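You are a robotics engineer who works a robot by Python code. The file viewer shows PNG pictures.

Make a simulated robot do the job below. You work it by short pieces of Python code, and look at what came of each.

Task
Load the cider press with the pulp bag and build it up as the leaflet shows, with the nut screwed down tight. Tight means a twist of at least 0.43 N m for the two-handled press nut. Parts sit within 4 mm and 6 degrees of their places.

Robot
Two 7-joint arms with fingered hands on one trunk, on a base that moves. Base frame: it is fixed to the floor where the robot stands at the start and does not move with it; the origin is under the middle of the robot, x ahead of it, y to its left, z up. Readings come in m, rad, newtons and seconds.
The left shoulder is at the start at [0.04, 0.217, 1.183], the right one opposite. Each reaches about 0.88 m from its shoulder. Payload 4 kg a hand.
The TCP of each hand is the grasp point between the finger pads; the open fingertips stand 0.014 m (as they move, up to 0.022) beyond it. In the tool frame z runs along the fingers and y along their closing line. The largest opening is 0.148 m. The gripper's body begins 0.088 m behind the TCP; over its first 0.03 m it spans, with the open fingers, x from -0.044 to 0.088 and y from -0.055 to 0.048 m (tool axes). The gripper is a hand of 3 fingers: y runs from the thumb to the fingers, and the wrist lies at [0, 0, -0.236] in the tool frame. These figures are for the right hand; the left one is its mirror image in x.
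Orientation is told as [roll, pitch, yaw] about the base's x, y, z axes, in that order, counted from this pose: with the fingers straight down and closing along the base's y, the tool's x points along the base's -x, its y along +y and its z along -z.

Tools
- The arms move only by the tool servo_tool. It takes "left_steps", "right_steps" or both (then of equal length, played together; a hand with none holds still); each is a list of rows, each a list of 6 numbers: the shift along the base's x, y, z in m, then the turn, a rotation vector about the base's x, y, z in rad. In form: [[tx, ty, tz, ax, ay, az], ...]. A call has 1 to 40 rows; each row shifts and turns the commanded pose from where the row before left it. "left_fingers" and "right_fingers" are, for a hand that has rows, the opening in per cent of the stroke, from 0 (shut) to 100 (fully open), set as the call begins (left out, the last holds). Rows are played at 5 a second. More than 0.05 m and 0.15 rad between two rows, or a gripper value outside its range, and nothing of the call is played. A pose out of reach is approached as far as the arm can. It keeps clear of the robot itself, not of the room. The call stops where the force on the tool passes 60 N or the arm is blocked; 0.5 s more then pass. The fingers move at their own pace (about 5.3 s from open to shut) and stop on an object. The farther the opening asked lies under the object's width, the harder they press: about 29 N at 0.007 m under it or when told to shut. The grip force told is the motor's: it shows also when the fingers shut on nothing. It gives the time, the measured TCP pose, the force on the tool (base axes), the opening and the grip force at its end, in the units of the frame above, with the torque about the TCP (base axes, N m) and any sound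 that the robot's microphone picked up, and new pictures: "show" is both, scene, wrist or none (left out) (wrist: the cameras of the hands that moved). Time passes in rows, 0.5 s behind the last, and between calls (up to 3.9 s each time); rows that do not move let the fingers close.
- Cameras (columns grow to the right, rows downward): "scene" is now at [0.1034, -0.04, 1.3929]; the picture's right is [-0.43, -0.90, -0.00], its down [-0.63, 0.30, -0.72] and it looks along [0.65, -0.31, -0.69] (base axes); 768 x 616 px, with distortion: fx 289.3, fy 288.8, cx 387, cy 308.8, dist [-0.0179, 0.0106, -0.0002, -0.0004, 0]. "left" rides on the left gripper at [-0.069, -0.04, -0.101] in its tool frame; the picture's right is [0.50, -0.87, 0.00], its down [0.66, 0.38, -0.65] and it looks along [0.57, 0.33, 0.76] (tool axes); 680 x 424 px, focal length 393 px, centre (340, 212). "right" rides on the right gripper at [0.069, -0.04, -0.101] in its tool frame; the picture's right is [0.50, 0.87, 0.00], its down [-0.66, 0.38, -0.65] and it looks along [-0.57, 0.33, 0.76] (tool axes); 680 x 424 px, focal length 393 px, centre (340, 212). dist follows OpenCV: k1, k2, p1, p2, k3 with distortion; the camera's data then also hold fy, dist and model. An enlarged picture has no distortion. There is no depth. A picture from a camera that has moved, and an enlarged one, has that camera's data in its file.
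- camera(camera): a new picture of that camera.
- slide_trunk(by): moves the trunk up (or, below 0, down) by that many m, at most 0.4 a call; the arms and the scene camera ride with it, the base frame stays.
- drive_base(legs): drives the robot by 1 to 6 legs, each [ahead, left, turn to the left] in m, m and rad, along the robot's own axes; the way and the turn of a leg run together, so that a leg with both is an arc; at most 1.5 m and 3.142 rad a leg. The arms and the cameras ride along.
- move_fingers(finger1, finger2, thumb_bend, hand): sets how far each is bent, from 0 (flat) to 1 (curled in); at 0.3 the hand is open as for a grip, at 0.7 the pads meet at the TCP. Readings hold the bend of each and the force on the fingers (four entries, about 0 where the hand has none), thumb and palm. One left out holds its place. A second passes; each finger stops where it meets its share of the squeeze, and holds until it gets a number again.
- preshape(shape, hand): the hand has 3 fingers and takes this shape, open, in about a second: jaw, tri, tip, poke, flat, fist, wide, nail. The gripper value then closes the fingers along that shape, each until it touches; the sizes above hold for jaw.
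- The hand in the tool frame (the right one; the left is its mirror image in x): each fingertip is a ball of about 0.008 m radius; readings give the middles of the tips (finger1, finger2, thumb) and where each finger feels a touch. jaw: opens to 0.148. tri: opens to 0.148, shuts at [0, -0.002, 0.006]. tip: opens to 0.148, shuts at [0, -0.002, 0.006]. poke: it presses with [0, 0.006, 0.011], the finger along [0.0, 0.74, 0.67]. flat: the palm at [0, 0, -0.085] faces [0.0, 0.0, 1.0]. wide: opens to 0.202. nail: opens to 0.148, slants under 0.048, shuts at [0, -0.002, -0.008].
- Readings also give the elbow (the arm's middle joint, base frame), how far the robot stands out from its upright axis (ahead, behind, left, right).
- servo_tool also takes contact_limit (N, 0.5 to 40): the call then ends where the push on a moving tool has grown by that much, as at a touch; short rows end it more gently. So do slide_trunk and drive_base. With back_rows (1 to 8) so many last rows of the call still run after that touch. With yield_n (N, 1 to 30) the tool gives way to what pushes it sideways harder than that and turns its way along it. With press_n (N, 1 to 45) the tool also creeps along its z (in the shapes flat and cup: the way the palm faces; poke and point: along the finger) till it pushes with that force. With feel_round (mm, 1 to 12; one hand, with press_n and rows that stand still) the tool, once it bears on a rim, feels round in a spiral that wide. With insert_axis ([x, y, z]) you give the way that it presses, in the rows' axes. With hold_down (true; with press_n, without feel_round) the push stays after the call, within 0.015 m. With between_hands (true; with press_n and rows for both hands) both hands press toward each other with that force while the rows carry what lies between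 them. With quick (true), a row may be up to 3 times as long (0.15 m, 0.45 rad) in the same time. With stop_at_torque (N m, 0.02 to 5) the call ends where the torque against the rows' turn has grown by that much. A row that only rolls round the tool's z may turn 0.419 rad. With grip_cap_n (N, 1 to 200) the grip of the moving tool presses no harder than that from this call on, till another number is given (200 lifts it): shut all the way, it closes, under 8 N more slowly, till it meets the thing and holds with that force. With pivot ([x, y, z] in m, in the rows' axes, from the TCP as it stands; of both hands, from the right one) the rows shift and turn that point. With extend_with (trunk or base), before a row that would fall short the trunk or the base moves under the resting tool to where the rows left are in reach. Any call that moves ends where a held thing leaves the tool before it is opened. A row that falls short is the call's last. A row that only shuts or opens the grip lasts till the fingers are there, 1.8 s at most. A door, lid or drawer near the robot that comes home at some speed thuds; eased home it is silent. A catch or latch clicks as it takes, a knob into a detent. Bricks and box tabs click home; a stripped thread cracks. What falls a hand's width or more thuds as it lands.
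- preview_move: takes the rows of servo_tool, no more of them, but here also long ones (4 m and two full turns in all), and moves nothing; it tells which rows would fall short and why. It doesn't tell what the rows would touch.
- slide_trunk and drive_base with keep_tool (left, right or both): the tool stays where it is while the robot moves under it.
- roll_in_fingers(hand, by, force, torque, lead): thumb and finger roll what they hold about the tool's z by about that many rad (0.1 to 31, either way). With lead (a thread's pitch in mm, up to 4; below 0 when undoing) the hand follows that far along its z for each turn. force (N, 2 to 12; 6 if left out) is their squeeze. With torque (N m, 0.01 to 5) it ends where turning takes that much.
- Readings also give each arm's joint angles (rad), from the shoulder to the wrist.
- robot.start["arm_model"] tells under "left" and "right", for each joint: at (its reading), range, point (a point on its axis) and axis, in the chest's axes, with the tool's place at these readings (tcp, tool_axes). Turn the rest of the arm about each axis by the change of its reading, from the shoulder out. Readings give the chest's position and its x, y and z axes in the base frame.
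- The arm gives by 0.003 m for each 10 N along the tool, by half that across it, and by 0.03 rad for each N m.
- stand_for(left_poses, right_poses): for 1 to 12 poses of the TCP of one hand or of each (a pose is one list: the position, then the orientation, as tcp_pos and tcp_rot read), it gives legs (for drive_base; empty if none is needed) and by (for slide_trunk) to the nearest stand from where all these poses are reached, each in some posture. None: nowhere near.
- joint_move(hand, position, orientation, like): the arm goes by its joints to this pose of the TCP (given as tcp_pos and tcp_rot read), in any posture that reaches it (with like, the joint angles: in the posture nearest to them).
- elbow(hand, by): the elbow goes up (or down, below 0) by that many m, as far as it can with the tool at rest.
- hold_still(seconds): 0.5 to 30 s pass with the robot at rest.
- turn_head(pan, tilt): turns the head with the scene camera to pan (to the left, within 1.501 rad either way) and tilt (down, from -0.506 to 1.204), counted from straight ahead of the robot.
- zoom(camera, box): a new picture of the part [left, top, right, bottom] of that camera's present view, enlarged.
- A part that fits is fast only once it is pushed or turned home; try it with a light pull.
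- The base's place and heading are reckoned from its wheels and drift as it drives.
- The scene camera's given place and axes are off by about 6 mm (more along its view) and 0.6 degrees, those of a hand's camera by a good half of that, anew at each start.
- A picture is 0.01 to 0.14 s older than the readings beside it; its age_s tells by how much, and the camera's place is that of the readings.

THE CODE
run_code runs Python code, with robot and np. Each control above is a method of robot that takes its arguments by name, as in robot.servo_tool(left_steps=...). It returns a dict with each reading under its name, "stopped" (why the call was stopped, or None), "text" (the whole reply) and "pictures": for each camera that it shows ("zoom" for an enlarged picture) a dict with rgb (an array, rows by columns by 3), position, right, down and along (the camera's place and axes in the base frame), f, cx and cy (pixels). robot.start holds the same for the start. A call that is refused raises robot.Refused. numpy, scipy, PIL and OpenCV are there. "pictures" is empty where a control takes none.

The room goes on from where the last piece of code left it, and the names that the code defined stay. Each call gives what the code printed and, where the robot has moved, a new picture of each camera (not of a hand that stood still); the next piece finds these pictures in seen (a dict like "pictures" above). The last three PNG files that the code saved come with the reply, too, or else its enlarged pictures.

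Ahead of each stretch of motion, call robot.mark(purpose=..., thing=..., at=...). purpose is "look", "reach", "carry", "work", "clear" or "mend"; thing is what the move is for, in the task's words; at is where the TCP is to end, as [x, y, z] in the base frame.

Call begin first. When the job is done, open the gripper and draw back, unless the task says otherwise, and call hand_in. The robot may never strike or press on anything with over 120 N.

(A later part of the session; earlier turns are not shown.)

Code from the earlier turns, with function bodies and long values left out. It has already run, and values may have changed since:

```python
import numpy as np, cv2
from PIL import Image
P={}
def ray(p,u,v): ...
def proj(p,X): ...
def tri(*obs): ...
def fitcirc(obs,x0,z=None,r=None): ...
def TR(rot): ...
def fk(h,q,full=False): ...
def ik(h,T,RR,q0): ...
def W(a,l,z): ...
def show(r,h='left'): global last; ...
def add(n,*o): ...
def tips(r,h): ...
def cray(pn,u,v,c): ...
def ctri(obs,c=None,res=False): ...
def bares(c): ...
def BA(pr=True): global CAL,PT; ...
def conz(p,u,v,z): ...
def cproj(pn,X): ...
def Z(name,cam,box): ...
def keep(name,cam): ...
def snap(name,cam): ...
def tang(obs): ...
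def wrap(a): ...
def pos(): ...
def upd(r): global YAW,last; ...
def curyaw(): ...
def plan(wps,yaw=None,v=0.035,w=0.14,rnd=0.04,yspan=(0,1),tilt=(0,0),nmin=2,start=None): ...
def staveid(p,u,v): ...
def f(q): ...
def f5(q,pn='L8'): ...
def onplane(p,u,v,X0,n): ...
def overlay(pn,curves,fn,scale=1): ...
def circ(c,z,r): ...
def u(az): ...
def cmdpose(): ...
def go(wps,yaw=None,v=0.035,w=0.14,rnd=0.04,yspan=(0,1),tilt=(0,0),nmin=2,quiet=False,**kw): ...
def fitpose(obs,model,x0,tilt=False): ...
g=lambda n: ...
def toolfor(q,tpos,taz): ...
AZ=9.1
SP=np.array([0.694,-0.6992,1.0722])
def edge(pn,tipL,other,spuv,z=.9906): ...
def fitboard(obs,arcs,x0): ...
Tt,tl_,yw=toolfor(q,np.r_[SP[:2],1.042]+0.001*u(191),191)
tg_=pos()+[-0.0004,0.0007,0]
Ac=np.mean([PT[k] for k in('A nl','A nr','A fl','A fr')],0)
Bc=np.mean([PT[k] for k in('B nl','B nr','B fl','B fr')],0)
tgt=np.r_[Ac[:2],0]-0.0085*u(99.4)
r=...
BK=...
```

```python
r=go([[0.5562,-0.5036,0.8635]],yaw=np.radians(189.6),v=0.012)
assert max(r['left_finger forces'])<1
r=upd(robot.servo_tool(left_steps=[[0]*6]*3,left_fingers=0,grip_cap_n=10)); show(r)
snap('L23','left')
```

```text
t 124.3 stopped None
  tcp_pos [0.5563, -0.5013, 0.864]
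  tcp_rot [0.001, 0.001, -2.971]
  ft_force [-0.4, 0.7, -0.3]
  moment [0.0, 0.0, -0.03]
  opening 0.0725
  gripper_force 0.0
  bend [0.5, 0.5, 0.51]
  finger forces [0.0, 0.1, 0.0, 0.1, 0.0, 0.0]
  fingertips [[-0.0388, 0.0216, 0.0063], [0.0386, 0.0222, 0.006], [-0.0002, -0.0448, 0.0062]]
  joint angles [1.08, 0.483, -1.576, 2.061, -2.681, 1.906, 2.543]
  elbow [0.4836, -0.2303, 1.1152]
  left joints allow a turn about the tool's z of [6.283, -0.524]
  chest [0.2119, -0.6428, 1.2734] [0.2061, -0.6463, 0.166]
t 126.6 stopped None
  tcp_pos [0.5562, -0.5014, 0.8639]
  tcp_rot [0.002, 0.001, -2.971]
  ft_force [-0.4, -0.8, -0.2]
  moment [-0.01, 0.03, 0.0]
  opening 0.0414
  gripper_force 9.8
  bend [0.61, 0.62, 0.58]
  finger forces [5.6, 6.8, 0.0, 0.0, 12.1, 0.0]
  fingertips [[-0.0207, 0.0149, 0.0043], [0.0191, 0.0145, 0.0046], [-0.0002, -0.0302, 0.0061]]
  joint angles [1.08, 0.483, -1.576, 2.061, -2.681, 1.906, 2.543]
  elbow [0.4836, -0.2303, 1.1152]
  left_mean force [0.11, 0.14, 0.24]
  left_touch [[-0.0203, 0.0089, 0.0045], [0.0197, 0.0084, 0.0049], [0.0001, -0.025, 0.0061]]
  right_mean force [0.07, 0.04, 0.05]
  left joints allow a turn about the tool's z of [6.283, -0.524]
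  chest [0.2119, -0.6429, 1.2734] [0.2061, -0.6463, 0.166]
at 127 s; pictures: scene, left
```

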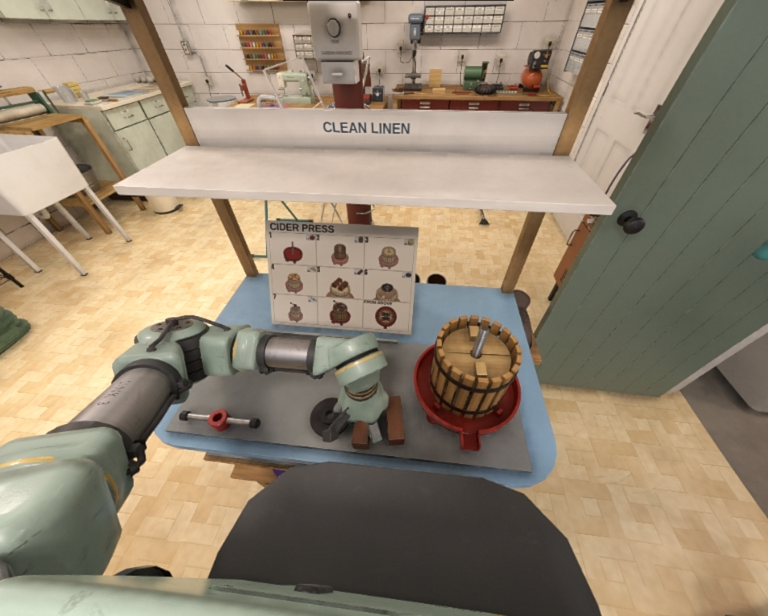

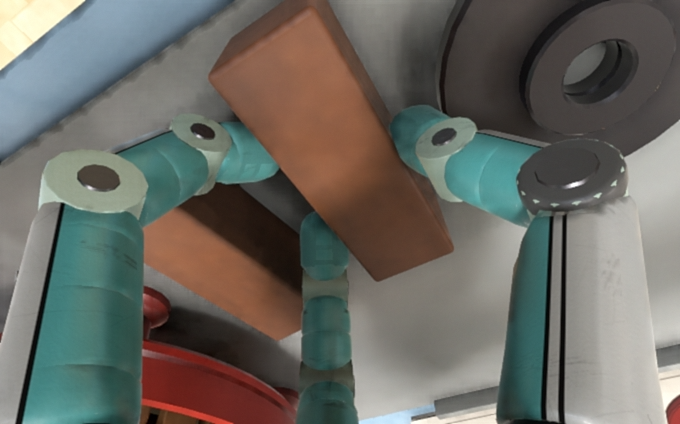

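```python
q=fitpose([('L23',{'nr':(207,76),'fr':(378,283),'fl':(455,250),'nl':(316,5)})],BK,[.555,-.496,.86,.16]); print(q[:3]-pos())
BAZ=10.0
tgt=np.r_[SP[:2],0]+(0.0305-0.0082)*u(90+BAZ)
robot.mark(purpose='carry',thing='wooden block',at=[tgt[0],tgt[1],1.027])
hv=tgt+0.010*u(90+BAZ)
r=go([[0.558,-0.501,1.03],hv+[-0.02,0.05,1.12],hv+[0,0,1.11],hv+[0,0,1.068]],yaw=np.radians(180+BAZ),v=0.03,rnd=[0.07,0.04,0.02])
snap('L24','left');Z('S12','scene',[415,280,545,400]); Z('R5','right',[440,130,600,290])
```

```text
pose [ 0.554  -0.4937  0.8619] deg [10.5] rms px 1.43
[-0.00216171  0.0077069  -0.00203322]
t 130.6 stopped None
  tcp_pos [0.6889, -0.6663, 1.0681]
  tcp_rot [-0.004, 0.002, -2.962]
  ft_force [-0.2, -0.8, -1.0]
  moment [-0.01, -0.01, 0.02]
  opening 0.0418
  gripper_force 9.9
  bend [0.63, 0.63, 0.58]
  finger forces [5.3, 5.5, 0.0, 0.0, 11.0, 0.0]
  fingertips [[-0.0175, 0.0143, 0.0029], [0.0169, 0.0142, 0.0026], [0.0002, -0.0307, 0.0057]]
  joint angles [1.546, -0.047, -1.433, 1.419, -2.346, 2.11, 2.325]
  elbow [0.5788, -0.4112, 1.2732]
  left_touch [[-0.0183, 0.008, 0.0039], [0.017, 0.0083, 0.0036], [0.0005, -0.0255, 0.006]]
  left joints allow a turn about the tool's z of [5.411, -0.873]
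  chest [0.2139, -0.644, 1.2743] [0.2061, -0.6463, 0.166]
at 131 s; pictures: scene, left, 242_zoom.png, 243_zoom.png
```

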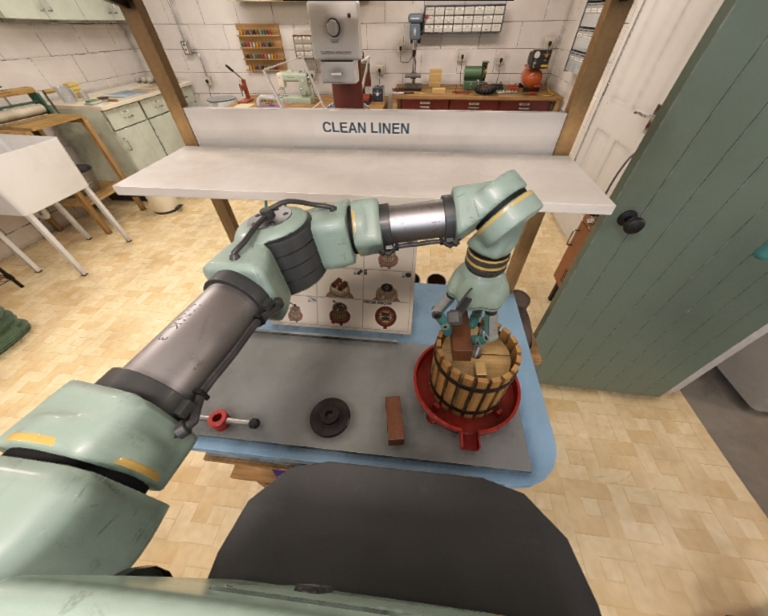

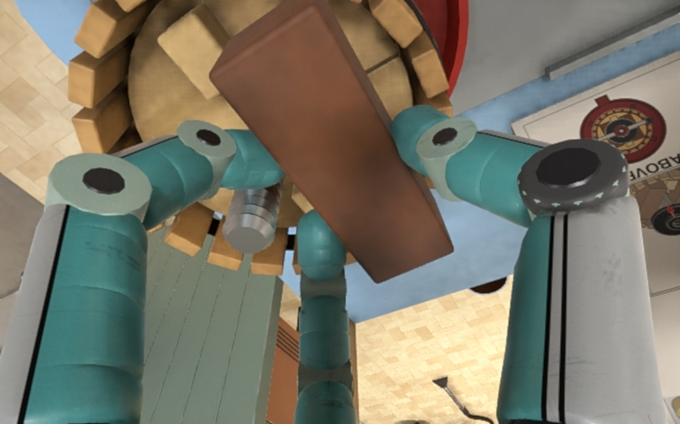

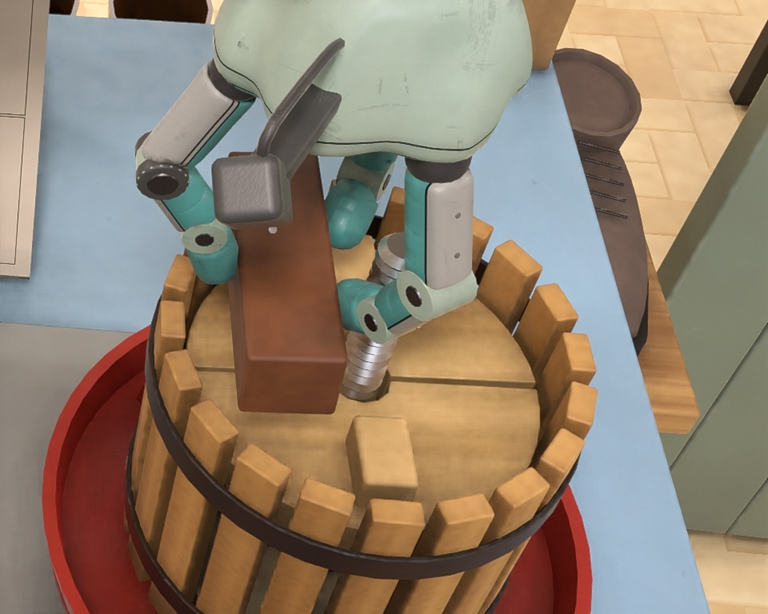

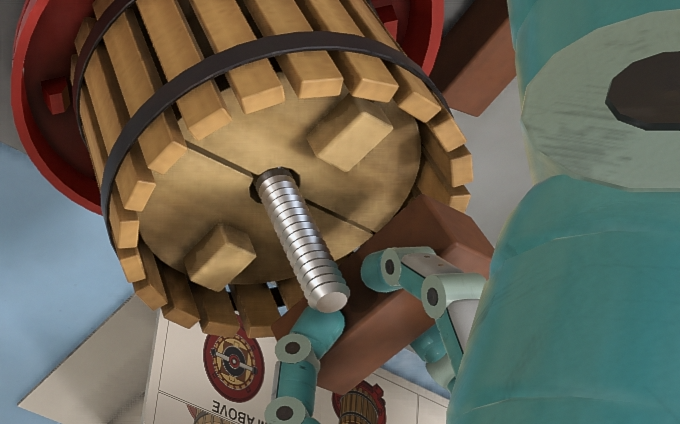

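```python
def inpress(d): return np.round([d@u(AZ),d@u(AZ+90),d[2]],4)
q1=fitpose([('S12',{'nl':(246,358),'nr':(347,363),'nlb':(238,410),'nrb':(335,414),'fl':(230,152)}),('R5',{'nr':(449,239),'nrb':(423,193),'fl':(343,394)})],BK,[.69,-.66,1.065,.16],tilt=True); sp1=conz('R5',332,302,1.0722); print(inpress(q1[:3]-sp1))
q2=fitpose([('L24',{'nr':(208,76),'fr':(378,285),'fl':(455,251),'nl':(317,4),'nrb':(229,38)})],BK,[.69,-.66,1.065,.16],tilt=True); sp2=conz('L24',247,240,1.0722); print(sp2,inpress(q2[:3]-sp2))
print(inpress(pos()-SP))
```

```text
pose [ 0.6882 -0.6591  1.0654] deg [10.9 -2.  -0.8] rms px 1.69
[-0.0012  0.0415 -0.0068]
pose [ 0.6861 -0.657   1.0666] deg [10.5 -2.4  0.6] rms px 0.86
[ 0.69347331 -0.69774134  1.0722    ] [-0.0009  0.0414 -0.0056]
[ 0.0002  0.0333 -0.0041]
at 131 s; pictures: none, as the robot has not moved
```

```python
tg_=pos()+0.0004*u(AZ)-0.0099*u(AZ+90)
r=go([tg_+[0,0,-0.007],tg_+[0,0,-0.043]],yaw=np.radians(189.6),rnd=0.004,v=0.005,yspan=(0,.3),contact_limit=3)
snap('L24','left');Z('S12','scene',[415,280,545,400]); Z('R5','right',[440,130,600,290])
```

```text
t 133.4 stopped None
  tcp_pos [0.69, -0.6757, 1.0259]
  tcp_rot [0.001, -0.002, -2.978]
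  ft_force [0.5, -0.9, 0.0]
  moment [0.01, -0.01, 0.0]
  opening 0.0416
  gripper_force 10.0
  bend [0.63, 0.63, 0.58]
  finger forces [4.6, 5.9, 0.0, 0.0, 10.1, 0.0]
  fingertips [[-0.0163, 0.0147, 0.0028], [0.0169, 0.0142, 0.0026], [0.0001, -0.03, 0.0061]]
  joint angles [1.471, -0.068, -1.463, 1.388, -2.377, 2.042, 2.33]
  elbow [0.5779, -0.4174, 1.243]
  left_touch [[-0.0173, 0.0086, 0.0033], [0.0167, 0.0084, 0.0038], [-0.0001, -0.0244, 0.0068]]
  left joints allow a turn about the tool's z of [5.411, -0.873]
  chest [0.2139, -0.6439, 1.2743] [0.2061, -0.6463, 0.166]
at 133 s; pictures: scene, left, 248_zoom.png, 249_zoom.png
```

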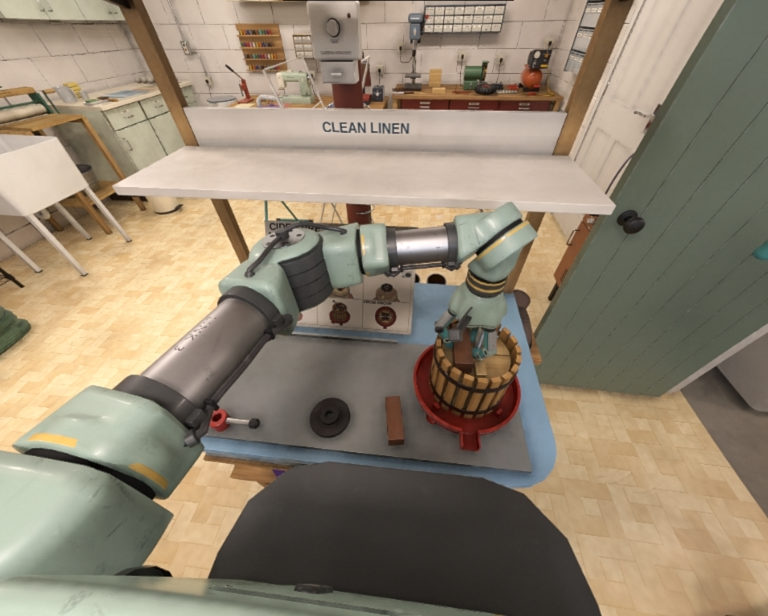

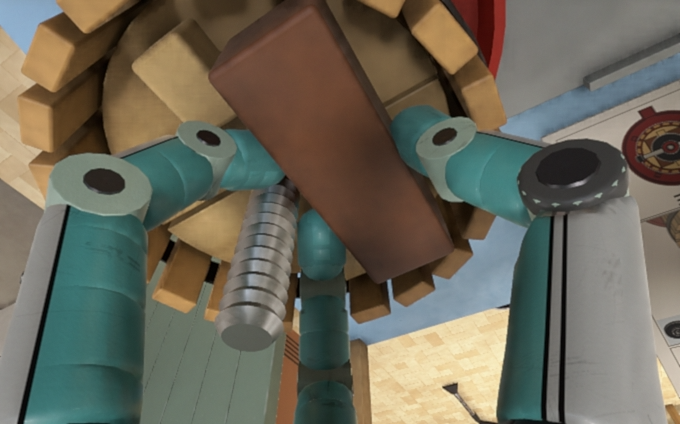

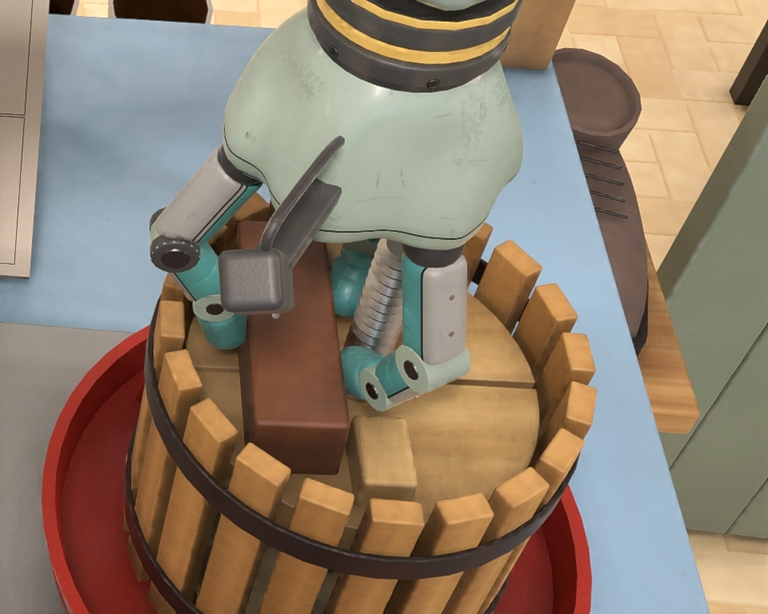

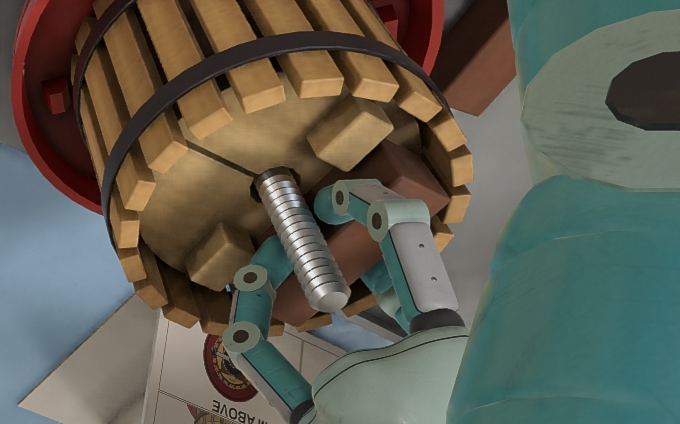

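```python
q2=fitpose([('L24',{'nr':(208,76),'fr':(378,285),'fl':(455,251),'nl':(317,4),'nrb':(229,38)})],BK,[.69,-.66,1.025,.16],tilt=True); sp2=conz('L24',246,337,1.0722); print(sp2,inpress(q2[:3]-sp2))
q1=fitpose([('S12',{'nl':(254,421),'nr':(350,427),'nrb':(337,475),'fl':(240,222)})],BK,[.69,-.66,1.025,.16]); print(inpress(q1[:3]-sp1))
r=upd(robot.servo_tool(left_steps=[list(-0.0008*u(AZ+90)+[0,0,-0.0012])+[0,0,0]]))
robot.mark(purpose='clear',thing='wooden block',at=[0.69,-0.676,1.10])
r=upd(robot.servo_tool(left_steps=[[0]*6]*2,left_fingers=25)); show(r)
snap('L25','left');Z('S12','scene',[415,280,545,400])
```

```text
pose [ 0.6883 -0.6657  1.0256] deg [ 9.5 -2.7  0.8] rms px 0.86
[ 0.69148222 -0.69636131  1.0722    ] [ 0.0017  0.0308 -0.0466]
pose [ 0.6904 -0.6684  1.0253] deg [10.3] rms px 2.02
[-0.0004  0.032  -0.0469]
t 135.1 stopped None
  tcp_pos [0.6902, -0.6771, 1.0243]
  tcp_rot [-0.001, -0.002, -2.978]
  ft_force [0.0, -0.1, 0.1]
  moment [0.01, -0.01, -0.01]
  opening 0.0482
  gripper_force 0.0
  bend [0.61, 0.61, 0.56]
  finger forces [0.2, 0.1, 0.1, 0.0, 0.0, 0.0]
  fingertips [[-0.0216, 0.0165, 0.004], [0.0209, 0.0165, 0.0046], [-0.0002, -0.034, 0.0061]]
  joint angles [1.468, -0.072, -1.464, 1.382, -2.379, 2.039, 2.33]
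  elbow [0.5772, -0.4187, 1.2431]
  left_mean force [-0.11, 0.06, 0.99]
  right_mean force [-0.07, 0.01, -0.08]
  left joints allow a turn about the tool's z of [5.411, -0.873]
  chest [0.2137, -0.644, 1.2743] [0.2061, -0.6463, 0.166]
at 135 s; pictures: scene, left, 254_zoom.png
```

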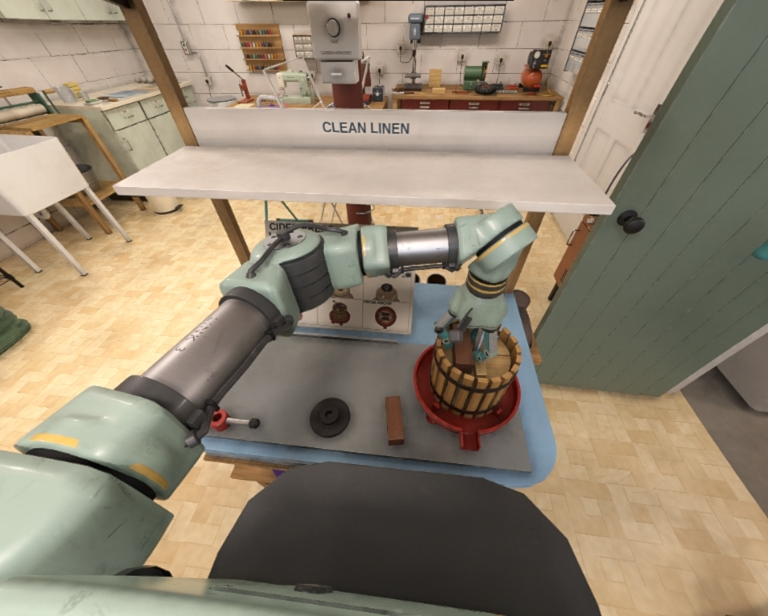

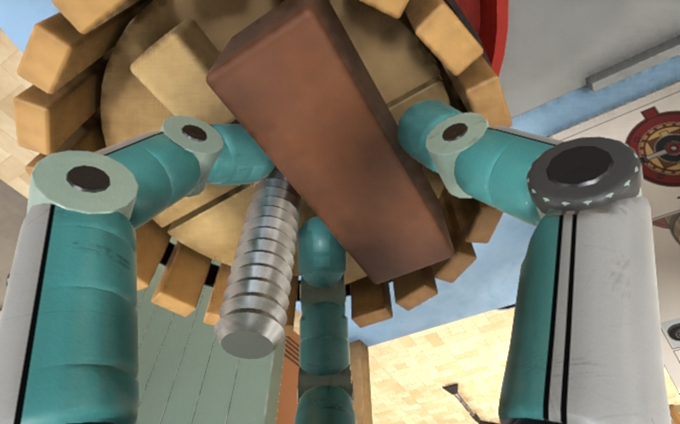

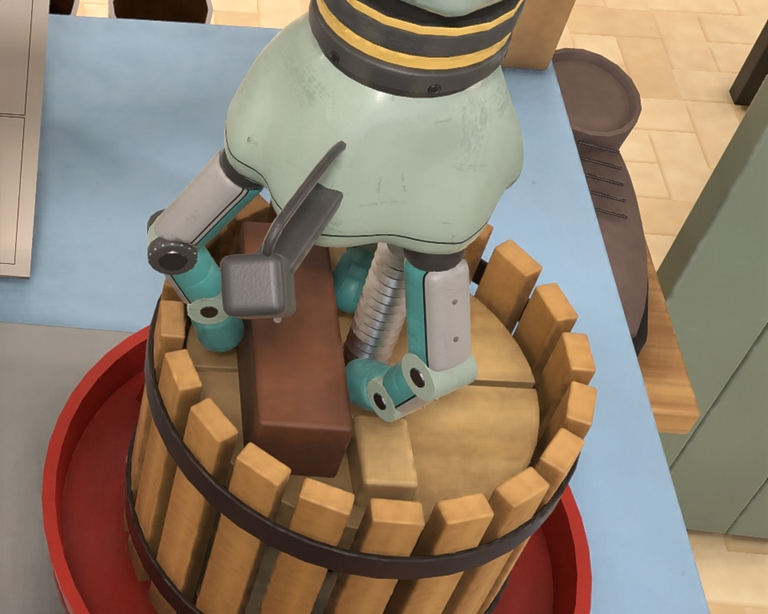

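```python
Bc2=np.r_[Bc[:2]+[0.0,0.001],0]
tgt=Bc2+0.009*u(109.1)
robot.mark(purpose='reach',thing='second wooden block',at=[tgt[0],tgt[1],0.864])
wps=[[0.690,-0.678,1.125],[0.585,-0.56,1.11],tgt+[-0.004,0.006,0.97],tgt+[0,0,0.915]]
rows=plan(wps,np.radians(19.1),0.035,0.148,[0.025,0.06,0.03],(0.2,0.9),(0,0),start=cmdpose()); print(len(rows))
pv=robot.preview_move(left_steps=rows); print(pv['text'])
assert 'every row is in reach' in pv
r=upd(robot.servo_tool(left_steps=rows,left_fingers=31)); show(r)
snap('L26','left');Z('S13','scene',[425,305,530,400]); Z('R5','right',[440,130,600,290])
```

```text
32
every row is in reach
left fingertips at the last pose, as now bent (base frame): [[0.592, -0.528, 0.91], [0.552, -0.542, 0.91], [0.589, -0.583, 0.908]]
t 142.0 stopped None
  tcp_pos [0.5774, -0.5514, 0.9145]
  tcp_rot [0.006, 0.001, 0.338]
  ft_force [0.3, 0.0, -0.7]
  moment [-0.01, 0.01, -0.03]
  opening 0.0621
  gripper_force 0.1
  bend [0.53, 0.53, 0.53]
  finger forces [0.0, 0.0, 0.1, 0.1, 0.1, 0.0]
  fingertips [[-0.0334, 0.0201, 0.0061], [0.0347, 0.0183, 0.006], [0.0, -0.0394, 0.0054]]
  joint angles [1.511, 0.29, -1.922, 2.007, -2.225, 1.506, -0.075]
  elbow [0.5532, -0.2876, 1.2442]
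  left joints allow a turn about the tool's z of [3.142, -3.665]
  chest [0.214, -0.6425, 1.2739] [0.2061, -0.6463, 0.166]
at 142 s; pictures: scene, left, 260_zoom.png, 261_zoom.png
```

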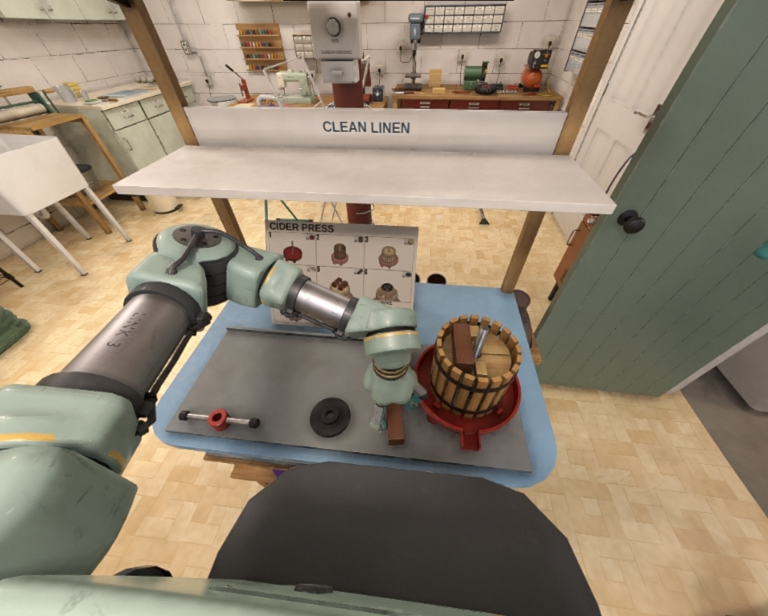

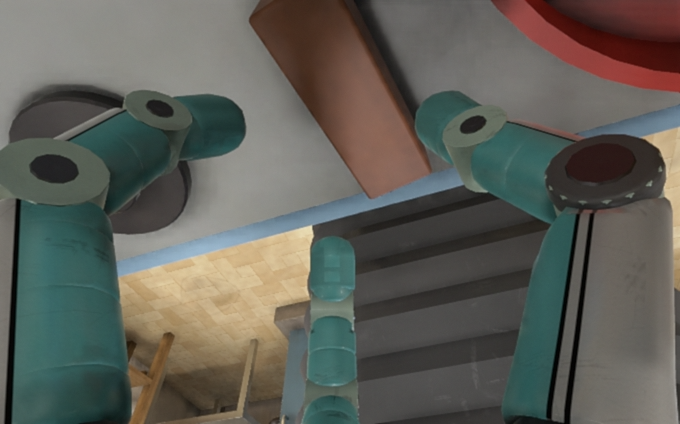

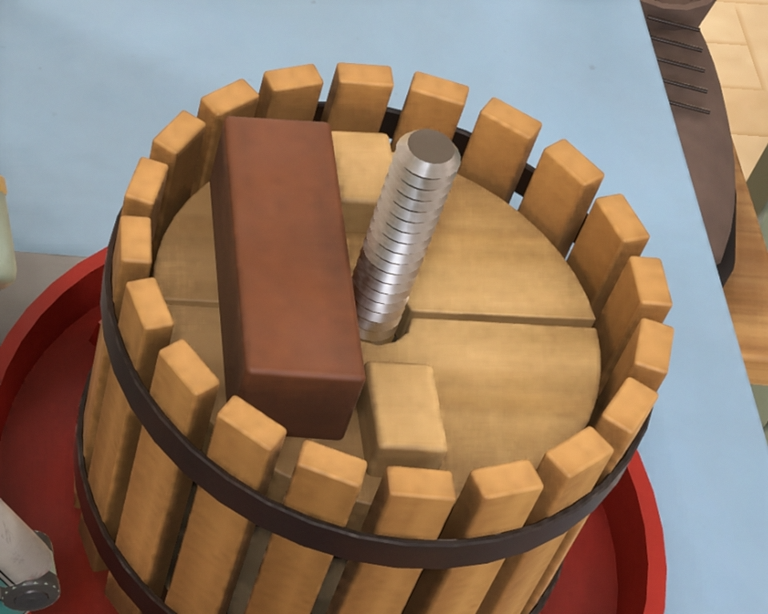

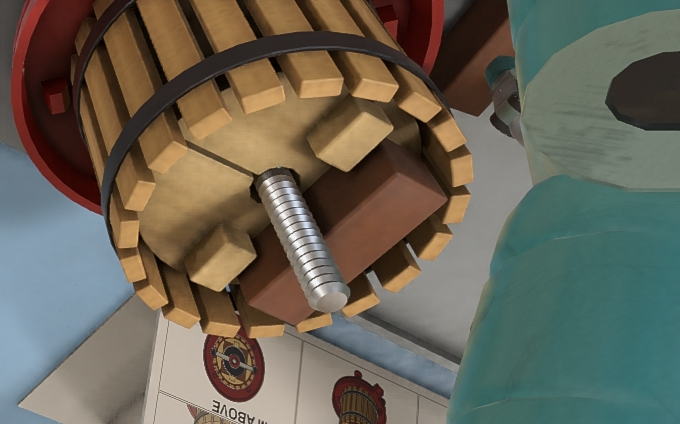

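```python
q1=fitpose([('S13',{'nl':(244,371),'nr':(365,379),'nrb':(343,439),'fl':(224,116),'fr':(329,122)}),('R5',{'nr':(398,172),'nrb':(380,138),'fl':(295,326),'fr':(247,303),'nl':(449,200)})],BK,[.69,-.66,1.025,.16]); sp1=ctri([('S13',431,146),('R5',332,302)])[0]; print(sp1,inpress(q1[:3]-sp1))
q=fitpose([('L26',{'fl':(249,19),'nl':(370,199),'nr':(432,172)})],BK,[.58,-.56,.86,.33])
print([conz('L26',*uv,0.8605).round(4) for uv in [(249,19),(370,199),(432,172)]])
print([np.linalg.norm((conz('L26',*uv,0.889)-SP)[:2]).round(4) for uv in [(492,2),(540,47),(600,77),(670,91)]])
```

```text
pose [ 0.6901 -0.6693  1.0254] deg [9.8] rms px 2.43
[ 0.6956 -0.6999  1.0723] [-0.0006  0.0311 -0.0469]
pose [ 0.5793 -0.562   0.8606] deg [19.3] rms px 0.07
[array([ 0.6194, -0.5305,  0.8605]), array([ 0.5281, -0.5624,  0.8605]), array([ 0.5392, -0.5936,  0.8605])]
[np.float64(0.119), np.float64(0.1193), np.float64(0.1192), np.float64(0.1191)]
at 142 s; pictures: none, as the robot has not moved
```

```python
r=go([[0.5767,-0.5535,0.8643]],yaw=np.radians(19.3),v=0.012,contact_limit=5)
assert max(r['left_finger forces'])<1 and not r['stopped']
r=upd(robot.servo_tool(left_steps=[[0]*6]*2,left_fingers=0,grip_cap_n=8)); show(r)
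assert 0.036<r['left_opening']<0.05 and r['left_gripper_force']>5
tgt=np.r_[SP[:2],0]-(0.031-0.0082)*u(90+BAZ)
robot.mark(purpose='carry',thing='second wooden block',at=[tgt[0],tgt[1],1.025])
hv=tgt-0.010*u(90+BAZ)
r=go([[0.574,-0.550,1.07],[0.63,-0.65,1.15],hv+[0,0,1.135],hv+[0,0,1.068]],yaw=np.radians(BAZ),v=0.03,rnd=[0.06,0.04,0.02],yspan=(0.3,0.85))
snap('L24','left');Z('S12','scene',[425,280,555,400]); Z('R5','right',[420,130,590,290])
```

```text
t 144.6 stopped None
  tcp_pos [0.5756, -0.5534, 0.8643]
  tcp_rot [-0.001, 0.004, 0.329]
  ft_force [0.1, 0.9, -0.1]
  moment [0.02, -0.01, -0.01]
  opening 0.0621
  gripper_force 0.1
  bend [0.53, 0.53, 0.53]
  finger forces [0.0, 0.0, 0.0, 0.0, 0.1, 0.0]
  fingertips [[-0.0334, 0.0201, 0.0061], [0.0347, 0.0183, 0.006], [0.0, -0.0394, 0.0054]]
  joint angles [1.414, 0.272, -1.97, 1.939, -2.302, 1.443, -0.068]
  elbow [0.5507, -0.2937, 1.2066]
  left joints allow a turn about the tool's z of [3.316, -3.491]
  chest [0.2141, -0.6425, 1.2739] [0.2061, -0.6463, 0.166]
t 146.6 stopped None
  tcp_pos [0.5755, -0.5534, 0.864]
  tcp_rot [-0.003, 0.004, 0.329]
  ft_force [0.2, 0.9, -0.3]
  moment [-0.02, -0.02, -0.02]
  opening 0.0419
  gripper_force 7.7
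  bend [0.62, 0.61, 0.58]
  finger forces [4.8, 4.2, 0.0, 0.0, 8.7, 0.1]
  fingertips [[-0.0195, 0.0139, 0.0059], [0.0195, 0.0139, 0.0049], [0.0, -0.0306, 0.0059]]
  joint angles [1.414, 0.272, -1.972, 1.939, -2.302, 1.442, -0.068]
  elbow [0.5507, -0.2937, 1.2066]
  left_mean force [-0.07, 0.11, 0.05]
  left_touch [[-0.0191, 0.0075, 0.0051], [0.0204, 0.0082, 0.0047], [0.0003, -0.0267, 0.0063]]
  right_mean force [0.06, 0.01, 0.08]
  left joints allow a turn about the tool's z of [3.316, -3.491]
  chest [0.2141, -0.6425, 1.2739] [0.2061, -0.6463, 0.166]
t 151.1 stopped None
  tcp_pos [0.7022, -0.7308, 1.0695]
  tcp_rot [-0.003, -0.007, 0.181]
  ft_force [-0.6, -0.1, -0.9]
  moment [0.02, 0.01, 0.0]
  opening 0.0409
  gripper_force 7.5
  bend [0.62, 0.61, 0.57]
  finger forces [5.6, 4.6, 0.0, 0.0, 10.2, 0.0]
  fingertips [[-0.0202, 0.0127, 0.006], [0.0209, 0.013, 0.0046], [-0.0003, -0.0325, 0.0058]]
  joint angles [1.772, -0.243, -1.763, 1.164, -1.826, 1.71, -0.707]
  elbow [0.5668, -0.4815, 1.3385]
  left_touch [[-0.0187, 0.007, 0.004], [0.0213, 0.0067, 0.0052], [-0.0003, -0.027, 0.0058]]
  left joints allow a turn about the tool's z of [2.269, -4.014]
  chest [0.2133, -0.6453, 1.2723] [0.2061, -0.6463, 0.166]
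at 151 s; pictures: scene, left, 269_zoom.png, 270_zoom.png
```

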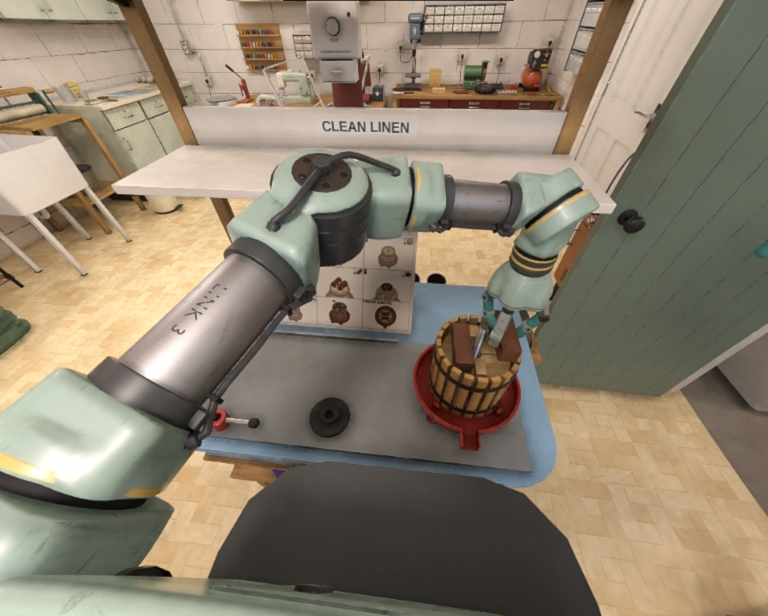

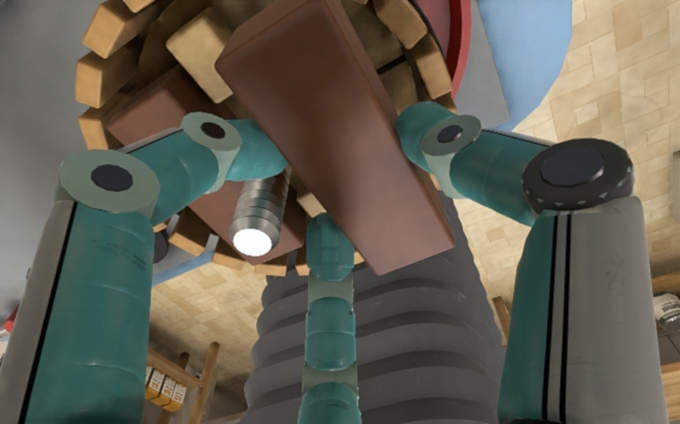

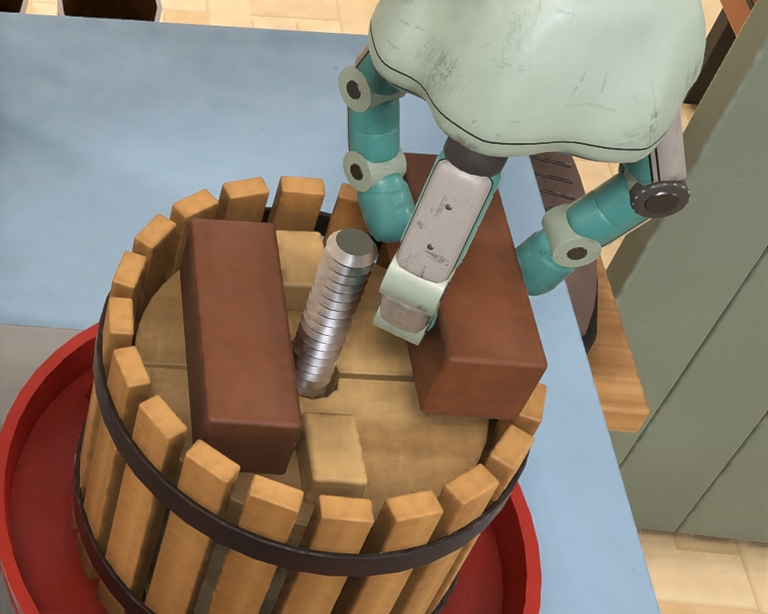

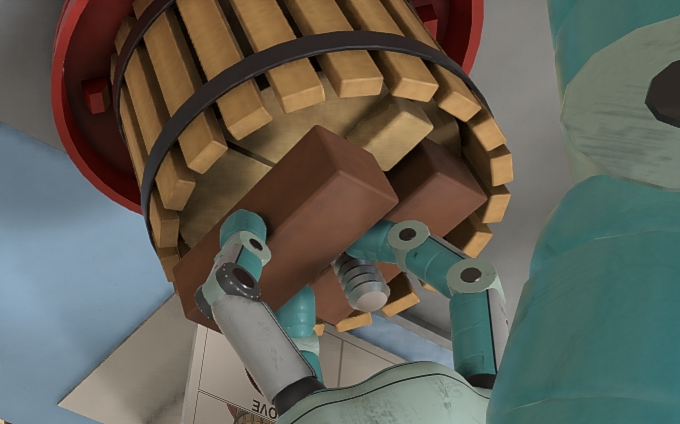

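```python
q1=fitpose([('S12',{'nl':(446,360),'nr':(547,366),'nlb':(422,413),'nrb':(516,420)}),('R5',{'nr':(339,169),'nrb':(317,123),'nl':(400,201),'nlb':(372,156),'fr':(184,318),'frb':(172,268)})],BK,[.7,-.74,1.065,.16],tilt=True); sp1=ctri([('S12',353,242),('R5',372,301)])[0]; print(sp1,inpress(q1[:3]-sp1))
q2=fitpose([('L24',{'fl':(214,67),'nl':(378,277),'nr':(456,246),'flb':(234,30)})],BK,[.7,-.74,1.065,.16],tilt=True); sp2=conz('L24',253,243,1.0722); print(sp2,inpress(q2[:3]-sp2))
print(inpress(pos()-SP))
```

```text
pose [ 0.7072 -0.7417  1.065 ] deg [10.   0.5 -0.2] rms px 0.99
[ 0.6957 -0.6998  1.072 ] [ 0.0047 -0.0432 -0.007 ]
pose [ 0.7048 -0.7429  1.0662] deg [ 9.8  2.2 -1.6] rms px 0.35
[ 0.69319106 -0.70104792  1.0722    ] [ 0.0048 -0.0432 -0.006 ]
[ 0.0031 -0.0325 -0.0027]
at 151 s; pictures: none, as the robot has not moved
```

```python
tg_=pos()-0.0047*u(AZ)+0.0124*u(AZ+90)
r=go([tg_+[0,0,-0.006],tg_+[0,0,-0.0428]],yaw=np.radians(10.2),rnd=0.004,v=0.005,yspan=(0,.3),contact_limit=3)
snap('L24','left');Z('S12','scene',[425,280,555,400]); Z('R5','right',[420,130,590,290])
```

```text
t 154.6 stopped stopped in row 13 (left hand): the force on the tool changed by as much as was asked; the commanded pose now lies on the row's line, as far along as the tool got
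  tcp_pos [0.6963, -0.721, 1.0278]
  tcp_rot [0.003, 0.003, 0.175]
  ft_force [-0.1, 0.2, -0.6]
  moment [0.01, 0.0, -0.03]
  opening 0.0411
  gripper_force 7.9
  bend [0.62, 0.61, 0.57]
  finger forces [6.0, 4.7, 0.0, 0.0, 10.6, 0.1]
  fingertips [[-0.0202, 0.0127, 0.006], [0.0209, 0.013, 0.0046], [-0.0003, -0.0325, 0.0058]]
  joint angles [1.705, -0.213, -1.796, 1.22, -1.855, 1.653, -0.66]
  elbow [0.5738, -0.4696, 1.314]
  left_touch [[-0.0193, 0.0072, 0.0052], [0.0205, 0.007, 0.0045], [-0.0004, -0.0278, 0.0061]]
  left joints allow a turn about the tool's z of [2.269, -4.014]
  stopped in row 13 (left hand) the force on the tool changed by as much as was asked; the commanded pose now lies on the row's line, as far along as the tool got
  chest [0.2135, -0.6451, 1.2722] [0.2061, -0.6463, 0.166]
at 155 s; pictures: scene, left, 275_zoom.png, 276_zoom.png
```

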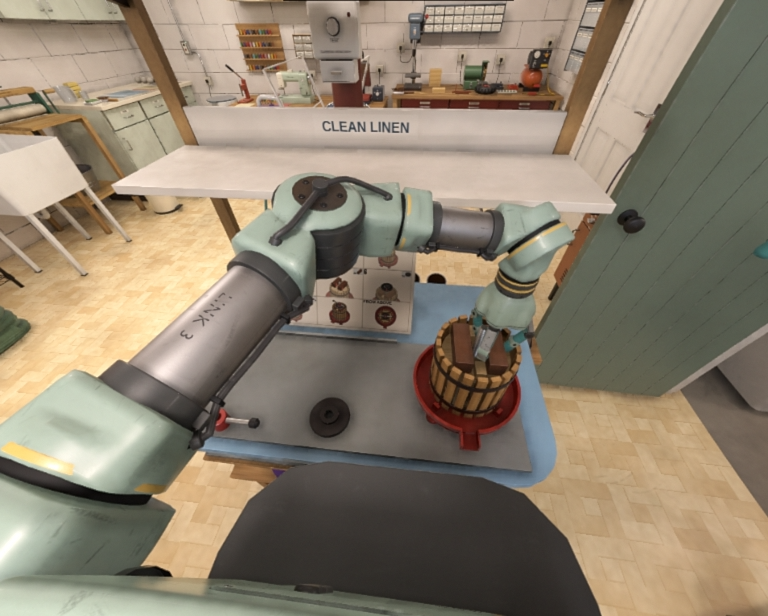

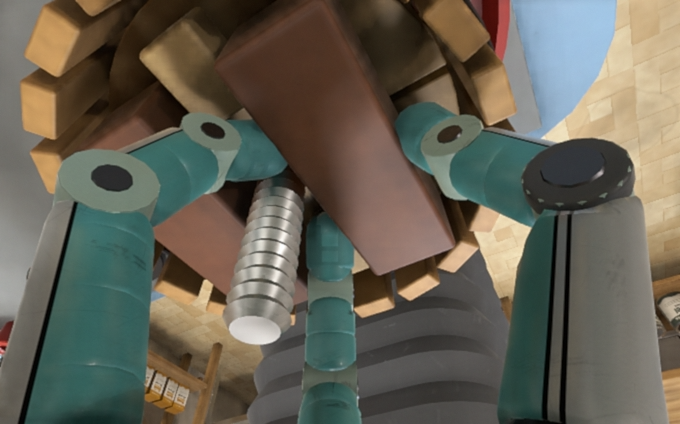

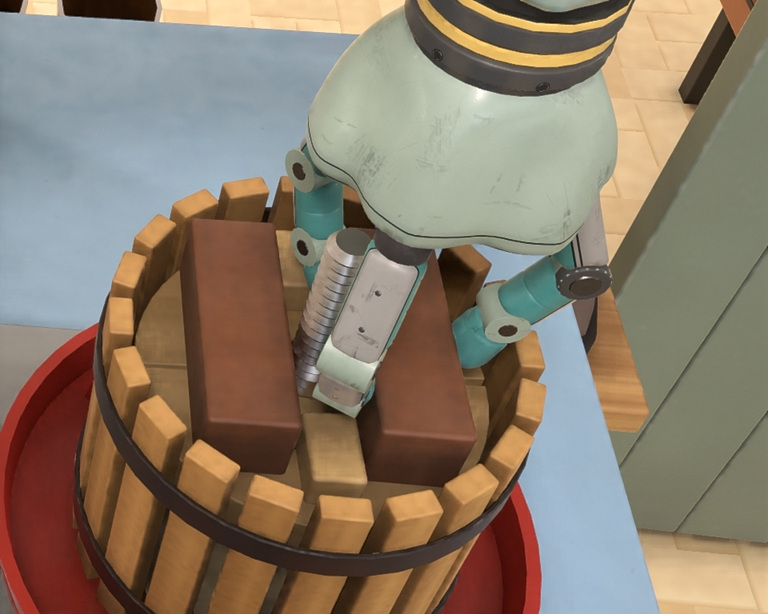

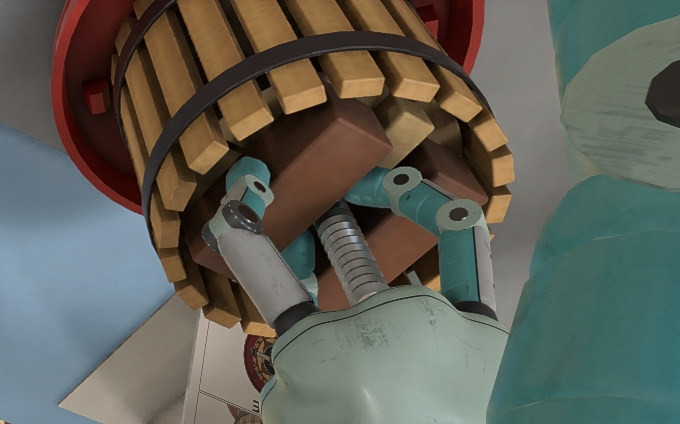

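```python
q1=fitpose([('S12',{'nl':(380,432),'nr':(477,439),'nlb':(363,478),'nrb':(454,486),'fr':(438,243)}),('R5',{'nr':(337,118),'nl':(394,147),'nlb':(371,108),'fr':(190,259)})][1:]+[('S12',{'nl':(380,432),'nr':(477,439),'nlb':(363,478),'nrb':(454,486)})],BK,[.7,-.73,1.025,.16],tilt=True); print(inpress(q1[:3]-sp1))
robot.mark(purpose='clear',thing='second wooden block',at=[0.696,-0.721,1.12])
r=upd(robot.servo_tool(left_steps=[[0]*6]*2,left_fingers=25)); show(r)
print('boss top',fitcirc([('s1',[(146,372),(165,343),(210,333),(258,346),(279,378),(260,408),(215,419),(168,406)]),('r1',[(472,312),(487,279),(524,267),(561,281),(575,313),(559,345),(523,357),(486,343)]),('L23',[(526,72),(545,25),(600,0),(676,55),(650,115),(590,132),(545,115)])],[.55,-.41,.845,.02]))
print('plate top',fitcirc([('s1',[(68,385),(100,328),(200,299),(310,335),(352,395),(320,468),(220,497),(110,463)]),('r1',[(416,300),(447,225),(525,198),(605,228),(636,300),(603,368),(525,396),(445,366)])],[.55,-.41,.84,.045]))
print('plate bottom',fitcirc([('s1',[(90,462),(150,501),(220,514),(290,502),(335,468)]),('r1',[(440,224),(480,197),(525,189),(580,203),(615,232)]),('S2',[(120,432),(180,449),(250,430),(300,380)])],[.55,-.41,.83,.045]))
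Z('D1','scene',[303,392,357,442])
```

```text
pose [ 0.7013 -0.7306  1.0246] deg [ 9.2 -0.3  0.6] rms px 1.22
[ 0.0007 -0.0313 -0.0474]
t 155.9 stopped None
  tcp_pos [0.6963, -0.7205, 1.0274]
  tcp_rot [0.003, 0.003, 0.175]
  ft_force [0.5, -1.1, 0.1]
  moment [0.0, -0.02, -0.01]
  opening 0.051
  gripper_force 0.0
  bend [0.57, 0.57, 0.56]
  finger forces [0.0, 0.2, 0.0, 0.0, 0.2, 0.1]
  fingertips [[-0.0279, 0.0171, 0.0061], [0.0272, 0.0166, 0.0061], [0.0003, -0.0345, 0.0055]]
  joint angles [1.703, -0.211, -1.798, 1.222, -1.855, 1.653, -0.66]
  elbow [0.5738, -0.4696, 1.314]
  left_mean force [-0.05, -0.06, -0.27]
  right_mean force [-0.07, 0.14, 0.05]
  left joints allow a turn about the tool's z of [2.269, -4.014]
  chest [0.2133, -0.6451, 1.2722] [0.2061, -0.6463, 0.166]
boss top (array([ 0.5525, -0.4149,  0.846 ,  0.0211]), 0.0017)
plate top (array([ 0.554 , -0.4158,  0.8353,  0.0457]), 0.0011)
plate bottom (array([ 0.5525, -0.4147,  0.8295,  0.0456]), 0.0004)
at 156 s; pictures: scene, left, 279_zoom.png
```

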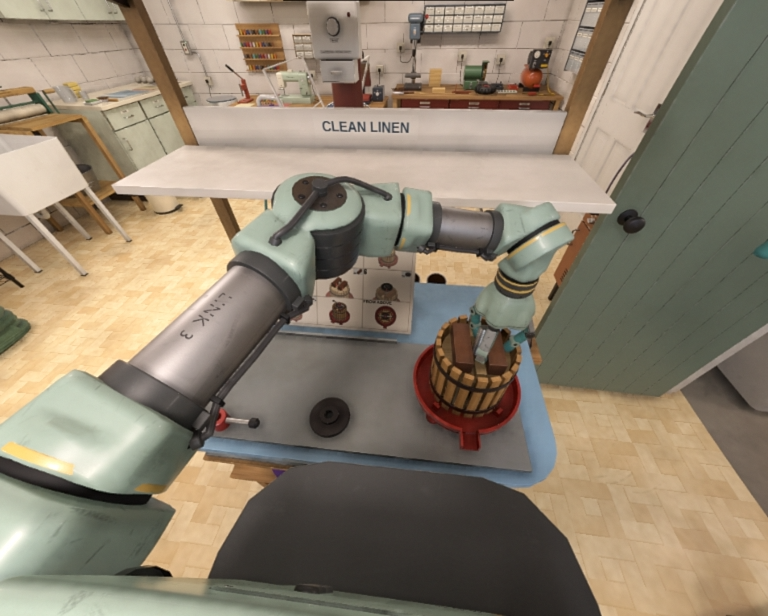

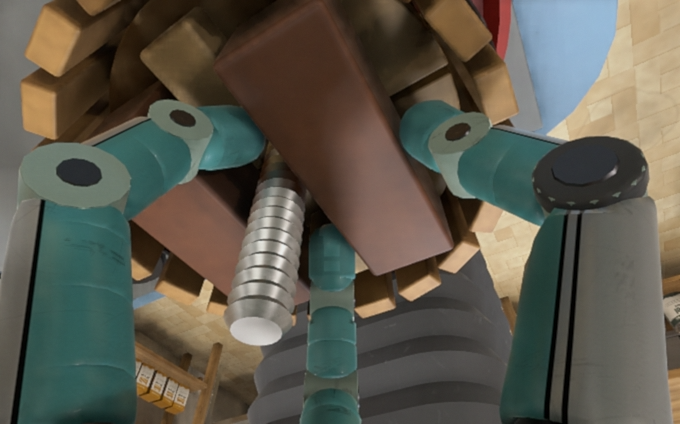

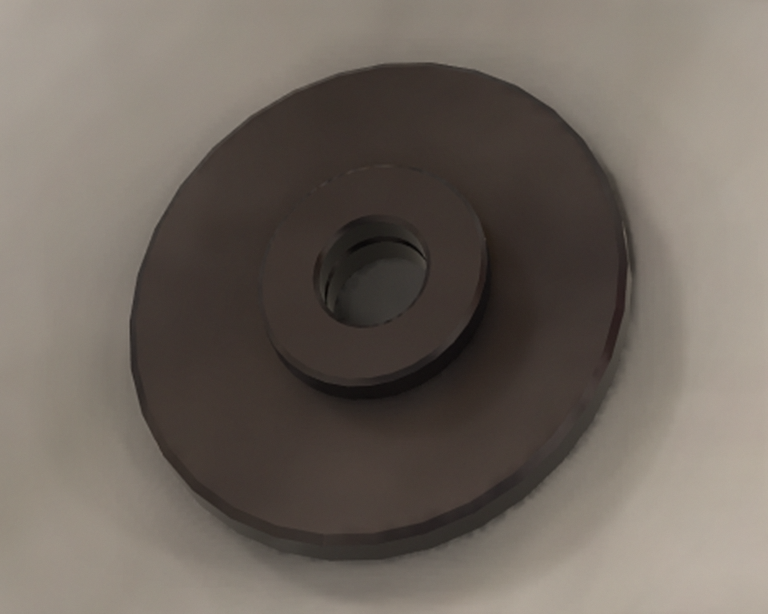

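```python
r=go([[0.6963,-0.7207,1.10]],yaw=np.radians(10.2),v=0.03,quiet=True)
Dc=np.array([0.553,-0.415,0])
robot.mark(purpose='reach',thing='pressure disc',at=[Dc[0],Dc[1],0.848])
r=go([[0.693,-0.715,1.125],Dc+[0.02,-0.05,1.09],Dc+[0,0,0.95],Dc+[0,0,0.875]],yaw=np.radians(99),rnd=[0.02,0.08,0.03],yspan=(0.05,0.9),left_fingers=54)
snap('L27','left');Z('S13','scene',[425,305,530,400]); Z('R5','right',[440,130,600,290])
```

```text
t 161.1 stopped None
  tcp_pos [0.5536, -0.4124, 0.8753]
  tcp_rot [-0.007, -0.005, 1.73]
  ft_force [0.4, 0.0, 0.3]
  moment [0.03, 0.01, 0.04]
  opening 0.1085
  gripper_force 0.1
  bend [0.41, 0.4, 0.41]
  finger forces [0.0, 0.1, 0.0, 0.0, 0.0, 0.1]
  fingertips [[-0.054, 0.0312, 0.0062], [0.0538, 0.0314, 0.0058], [0.0002, -0.0619, 0.006]]
  joint angles [1.332, 0.705, -1.848, 2.128, -2.438, 1.569, 1.033]
  elbow [0.4601, -0.1647, 1.1975]
  left joints allow a turn about the tool's z of [4.538, -2.443]
  chest [0.2134, -0.6437, 1.2737] [0.2061, -0.6463, 0.166]
at 161 s; pictures: scene, left, 286_zoom.png, 287_zoom.png
```

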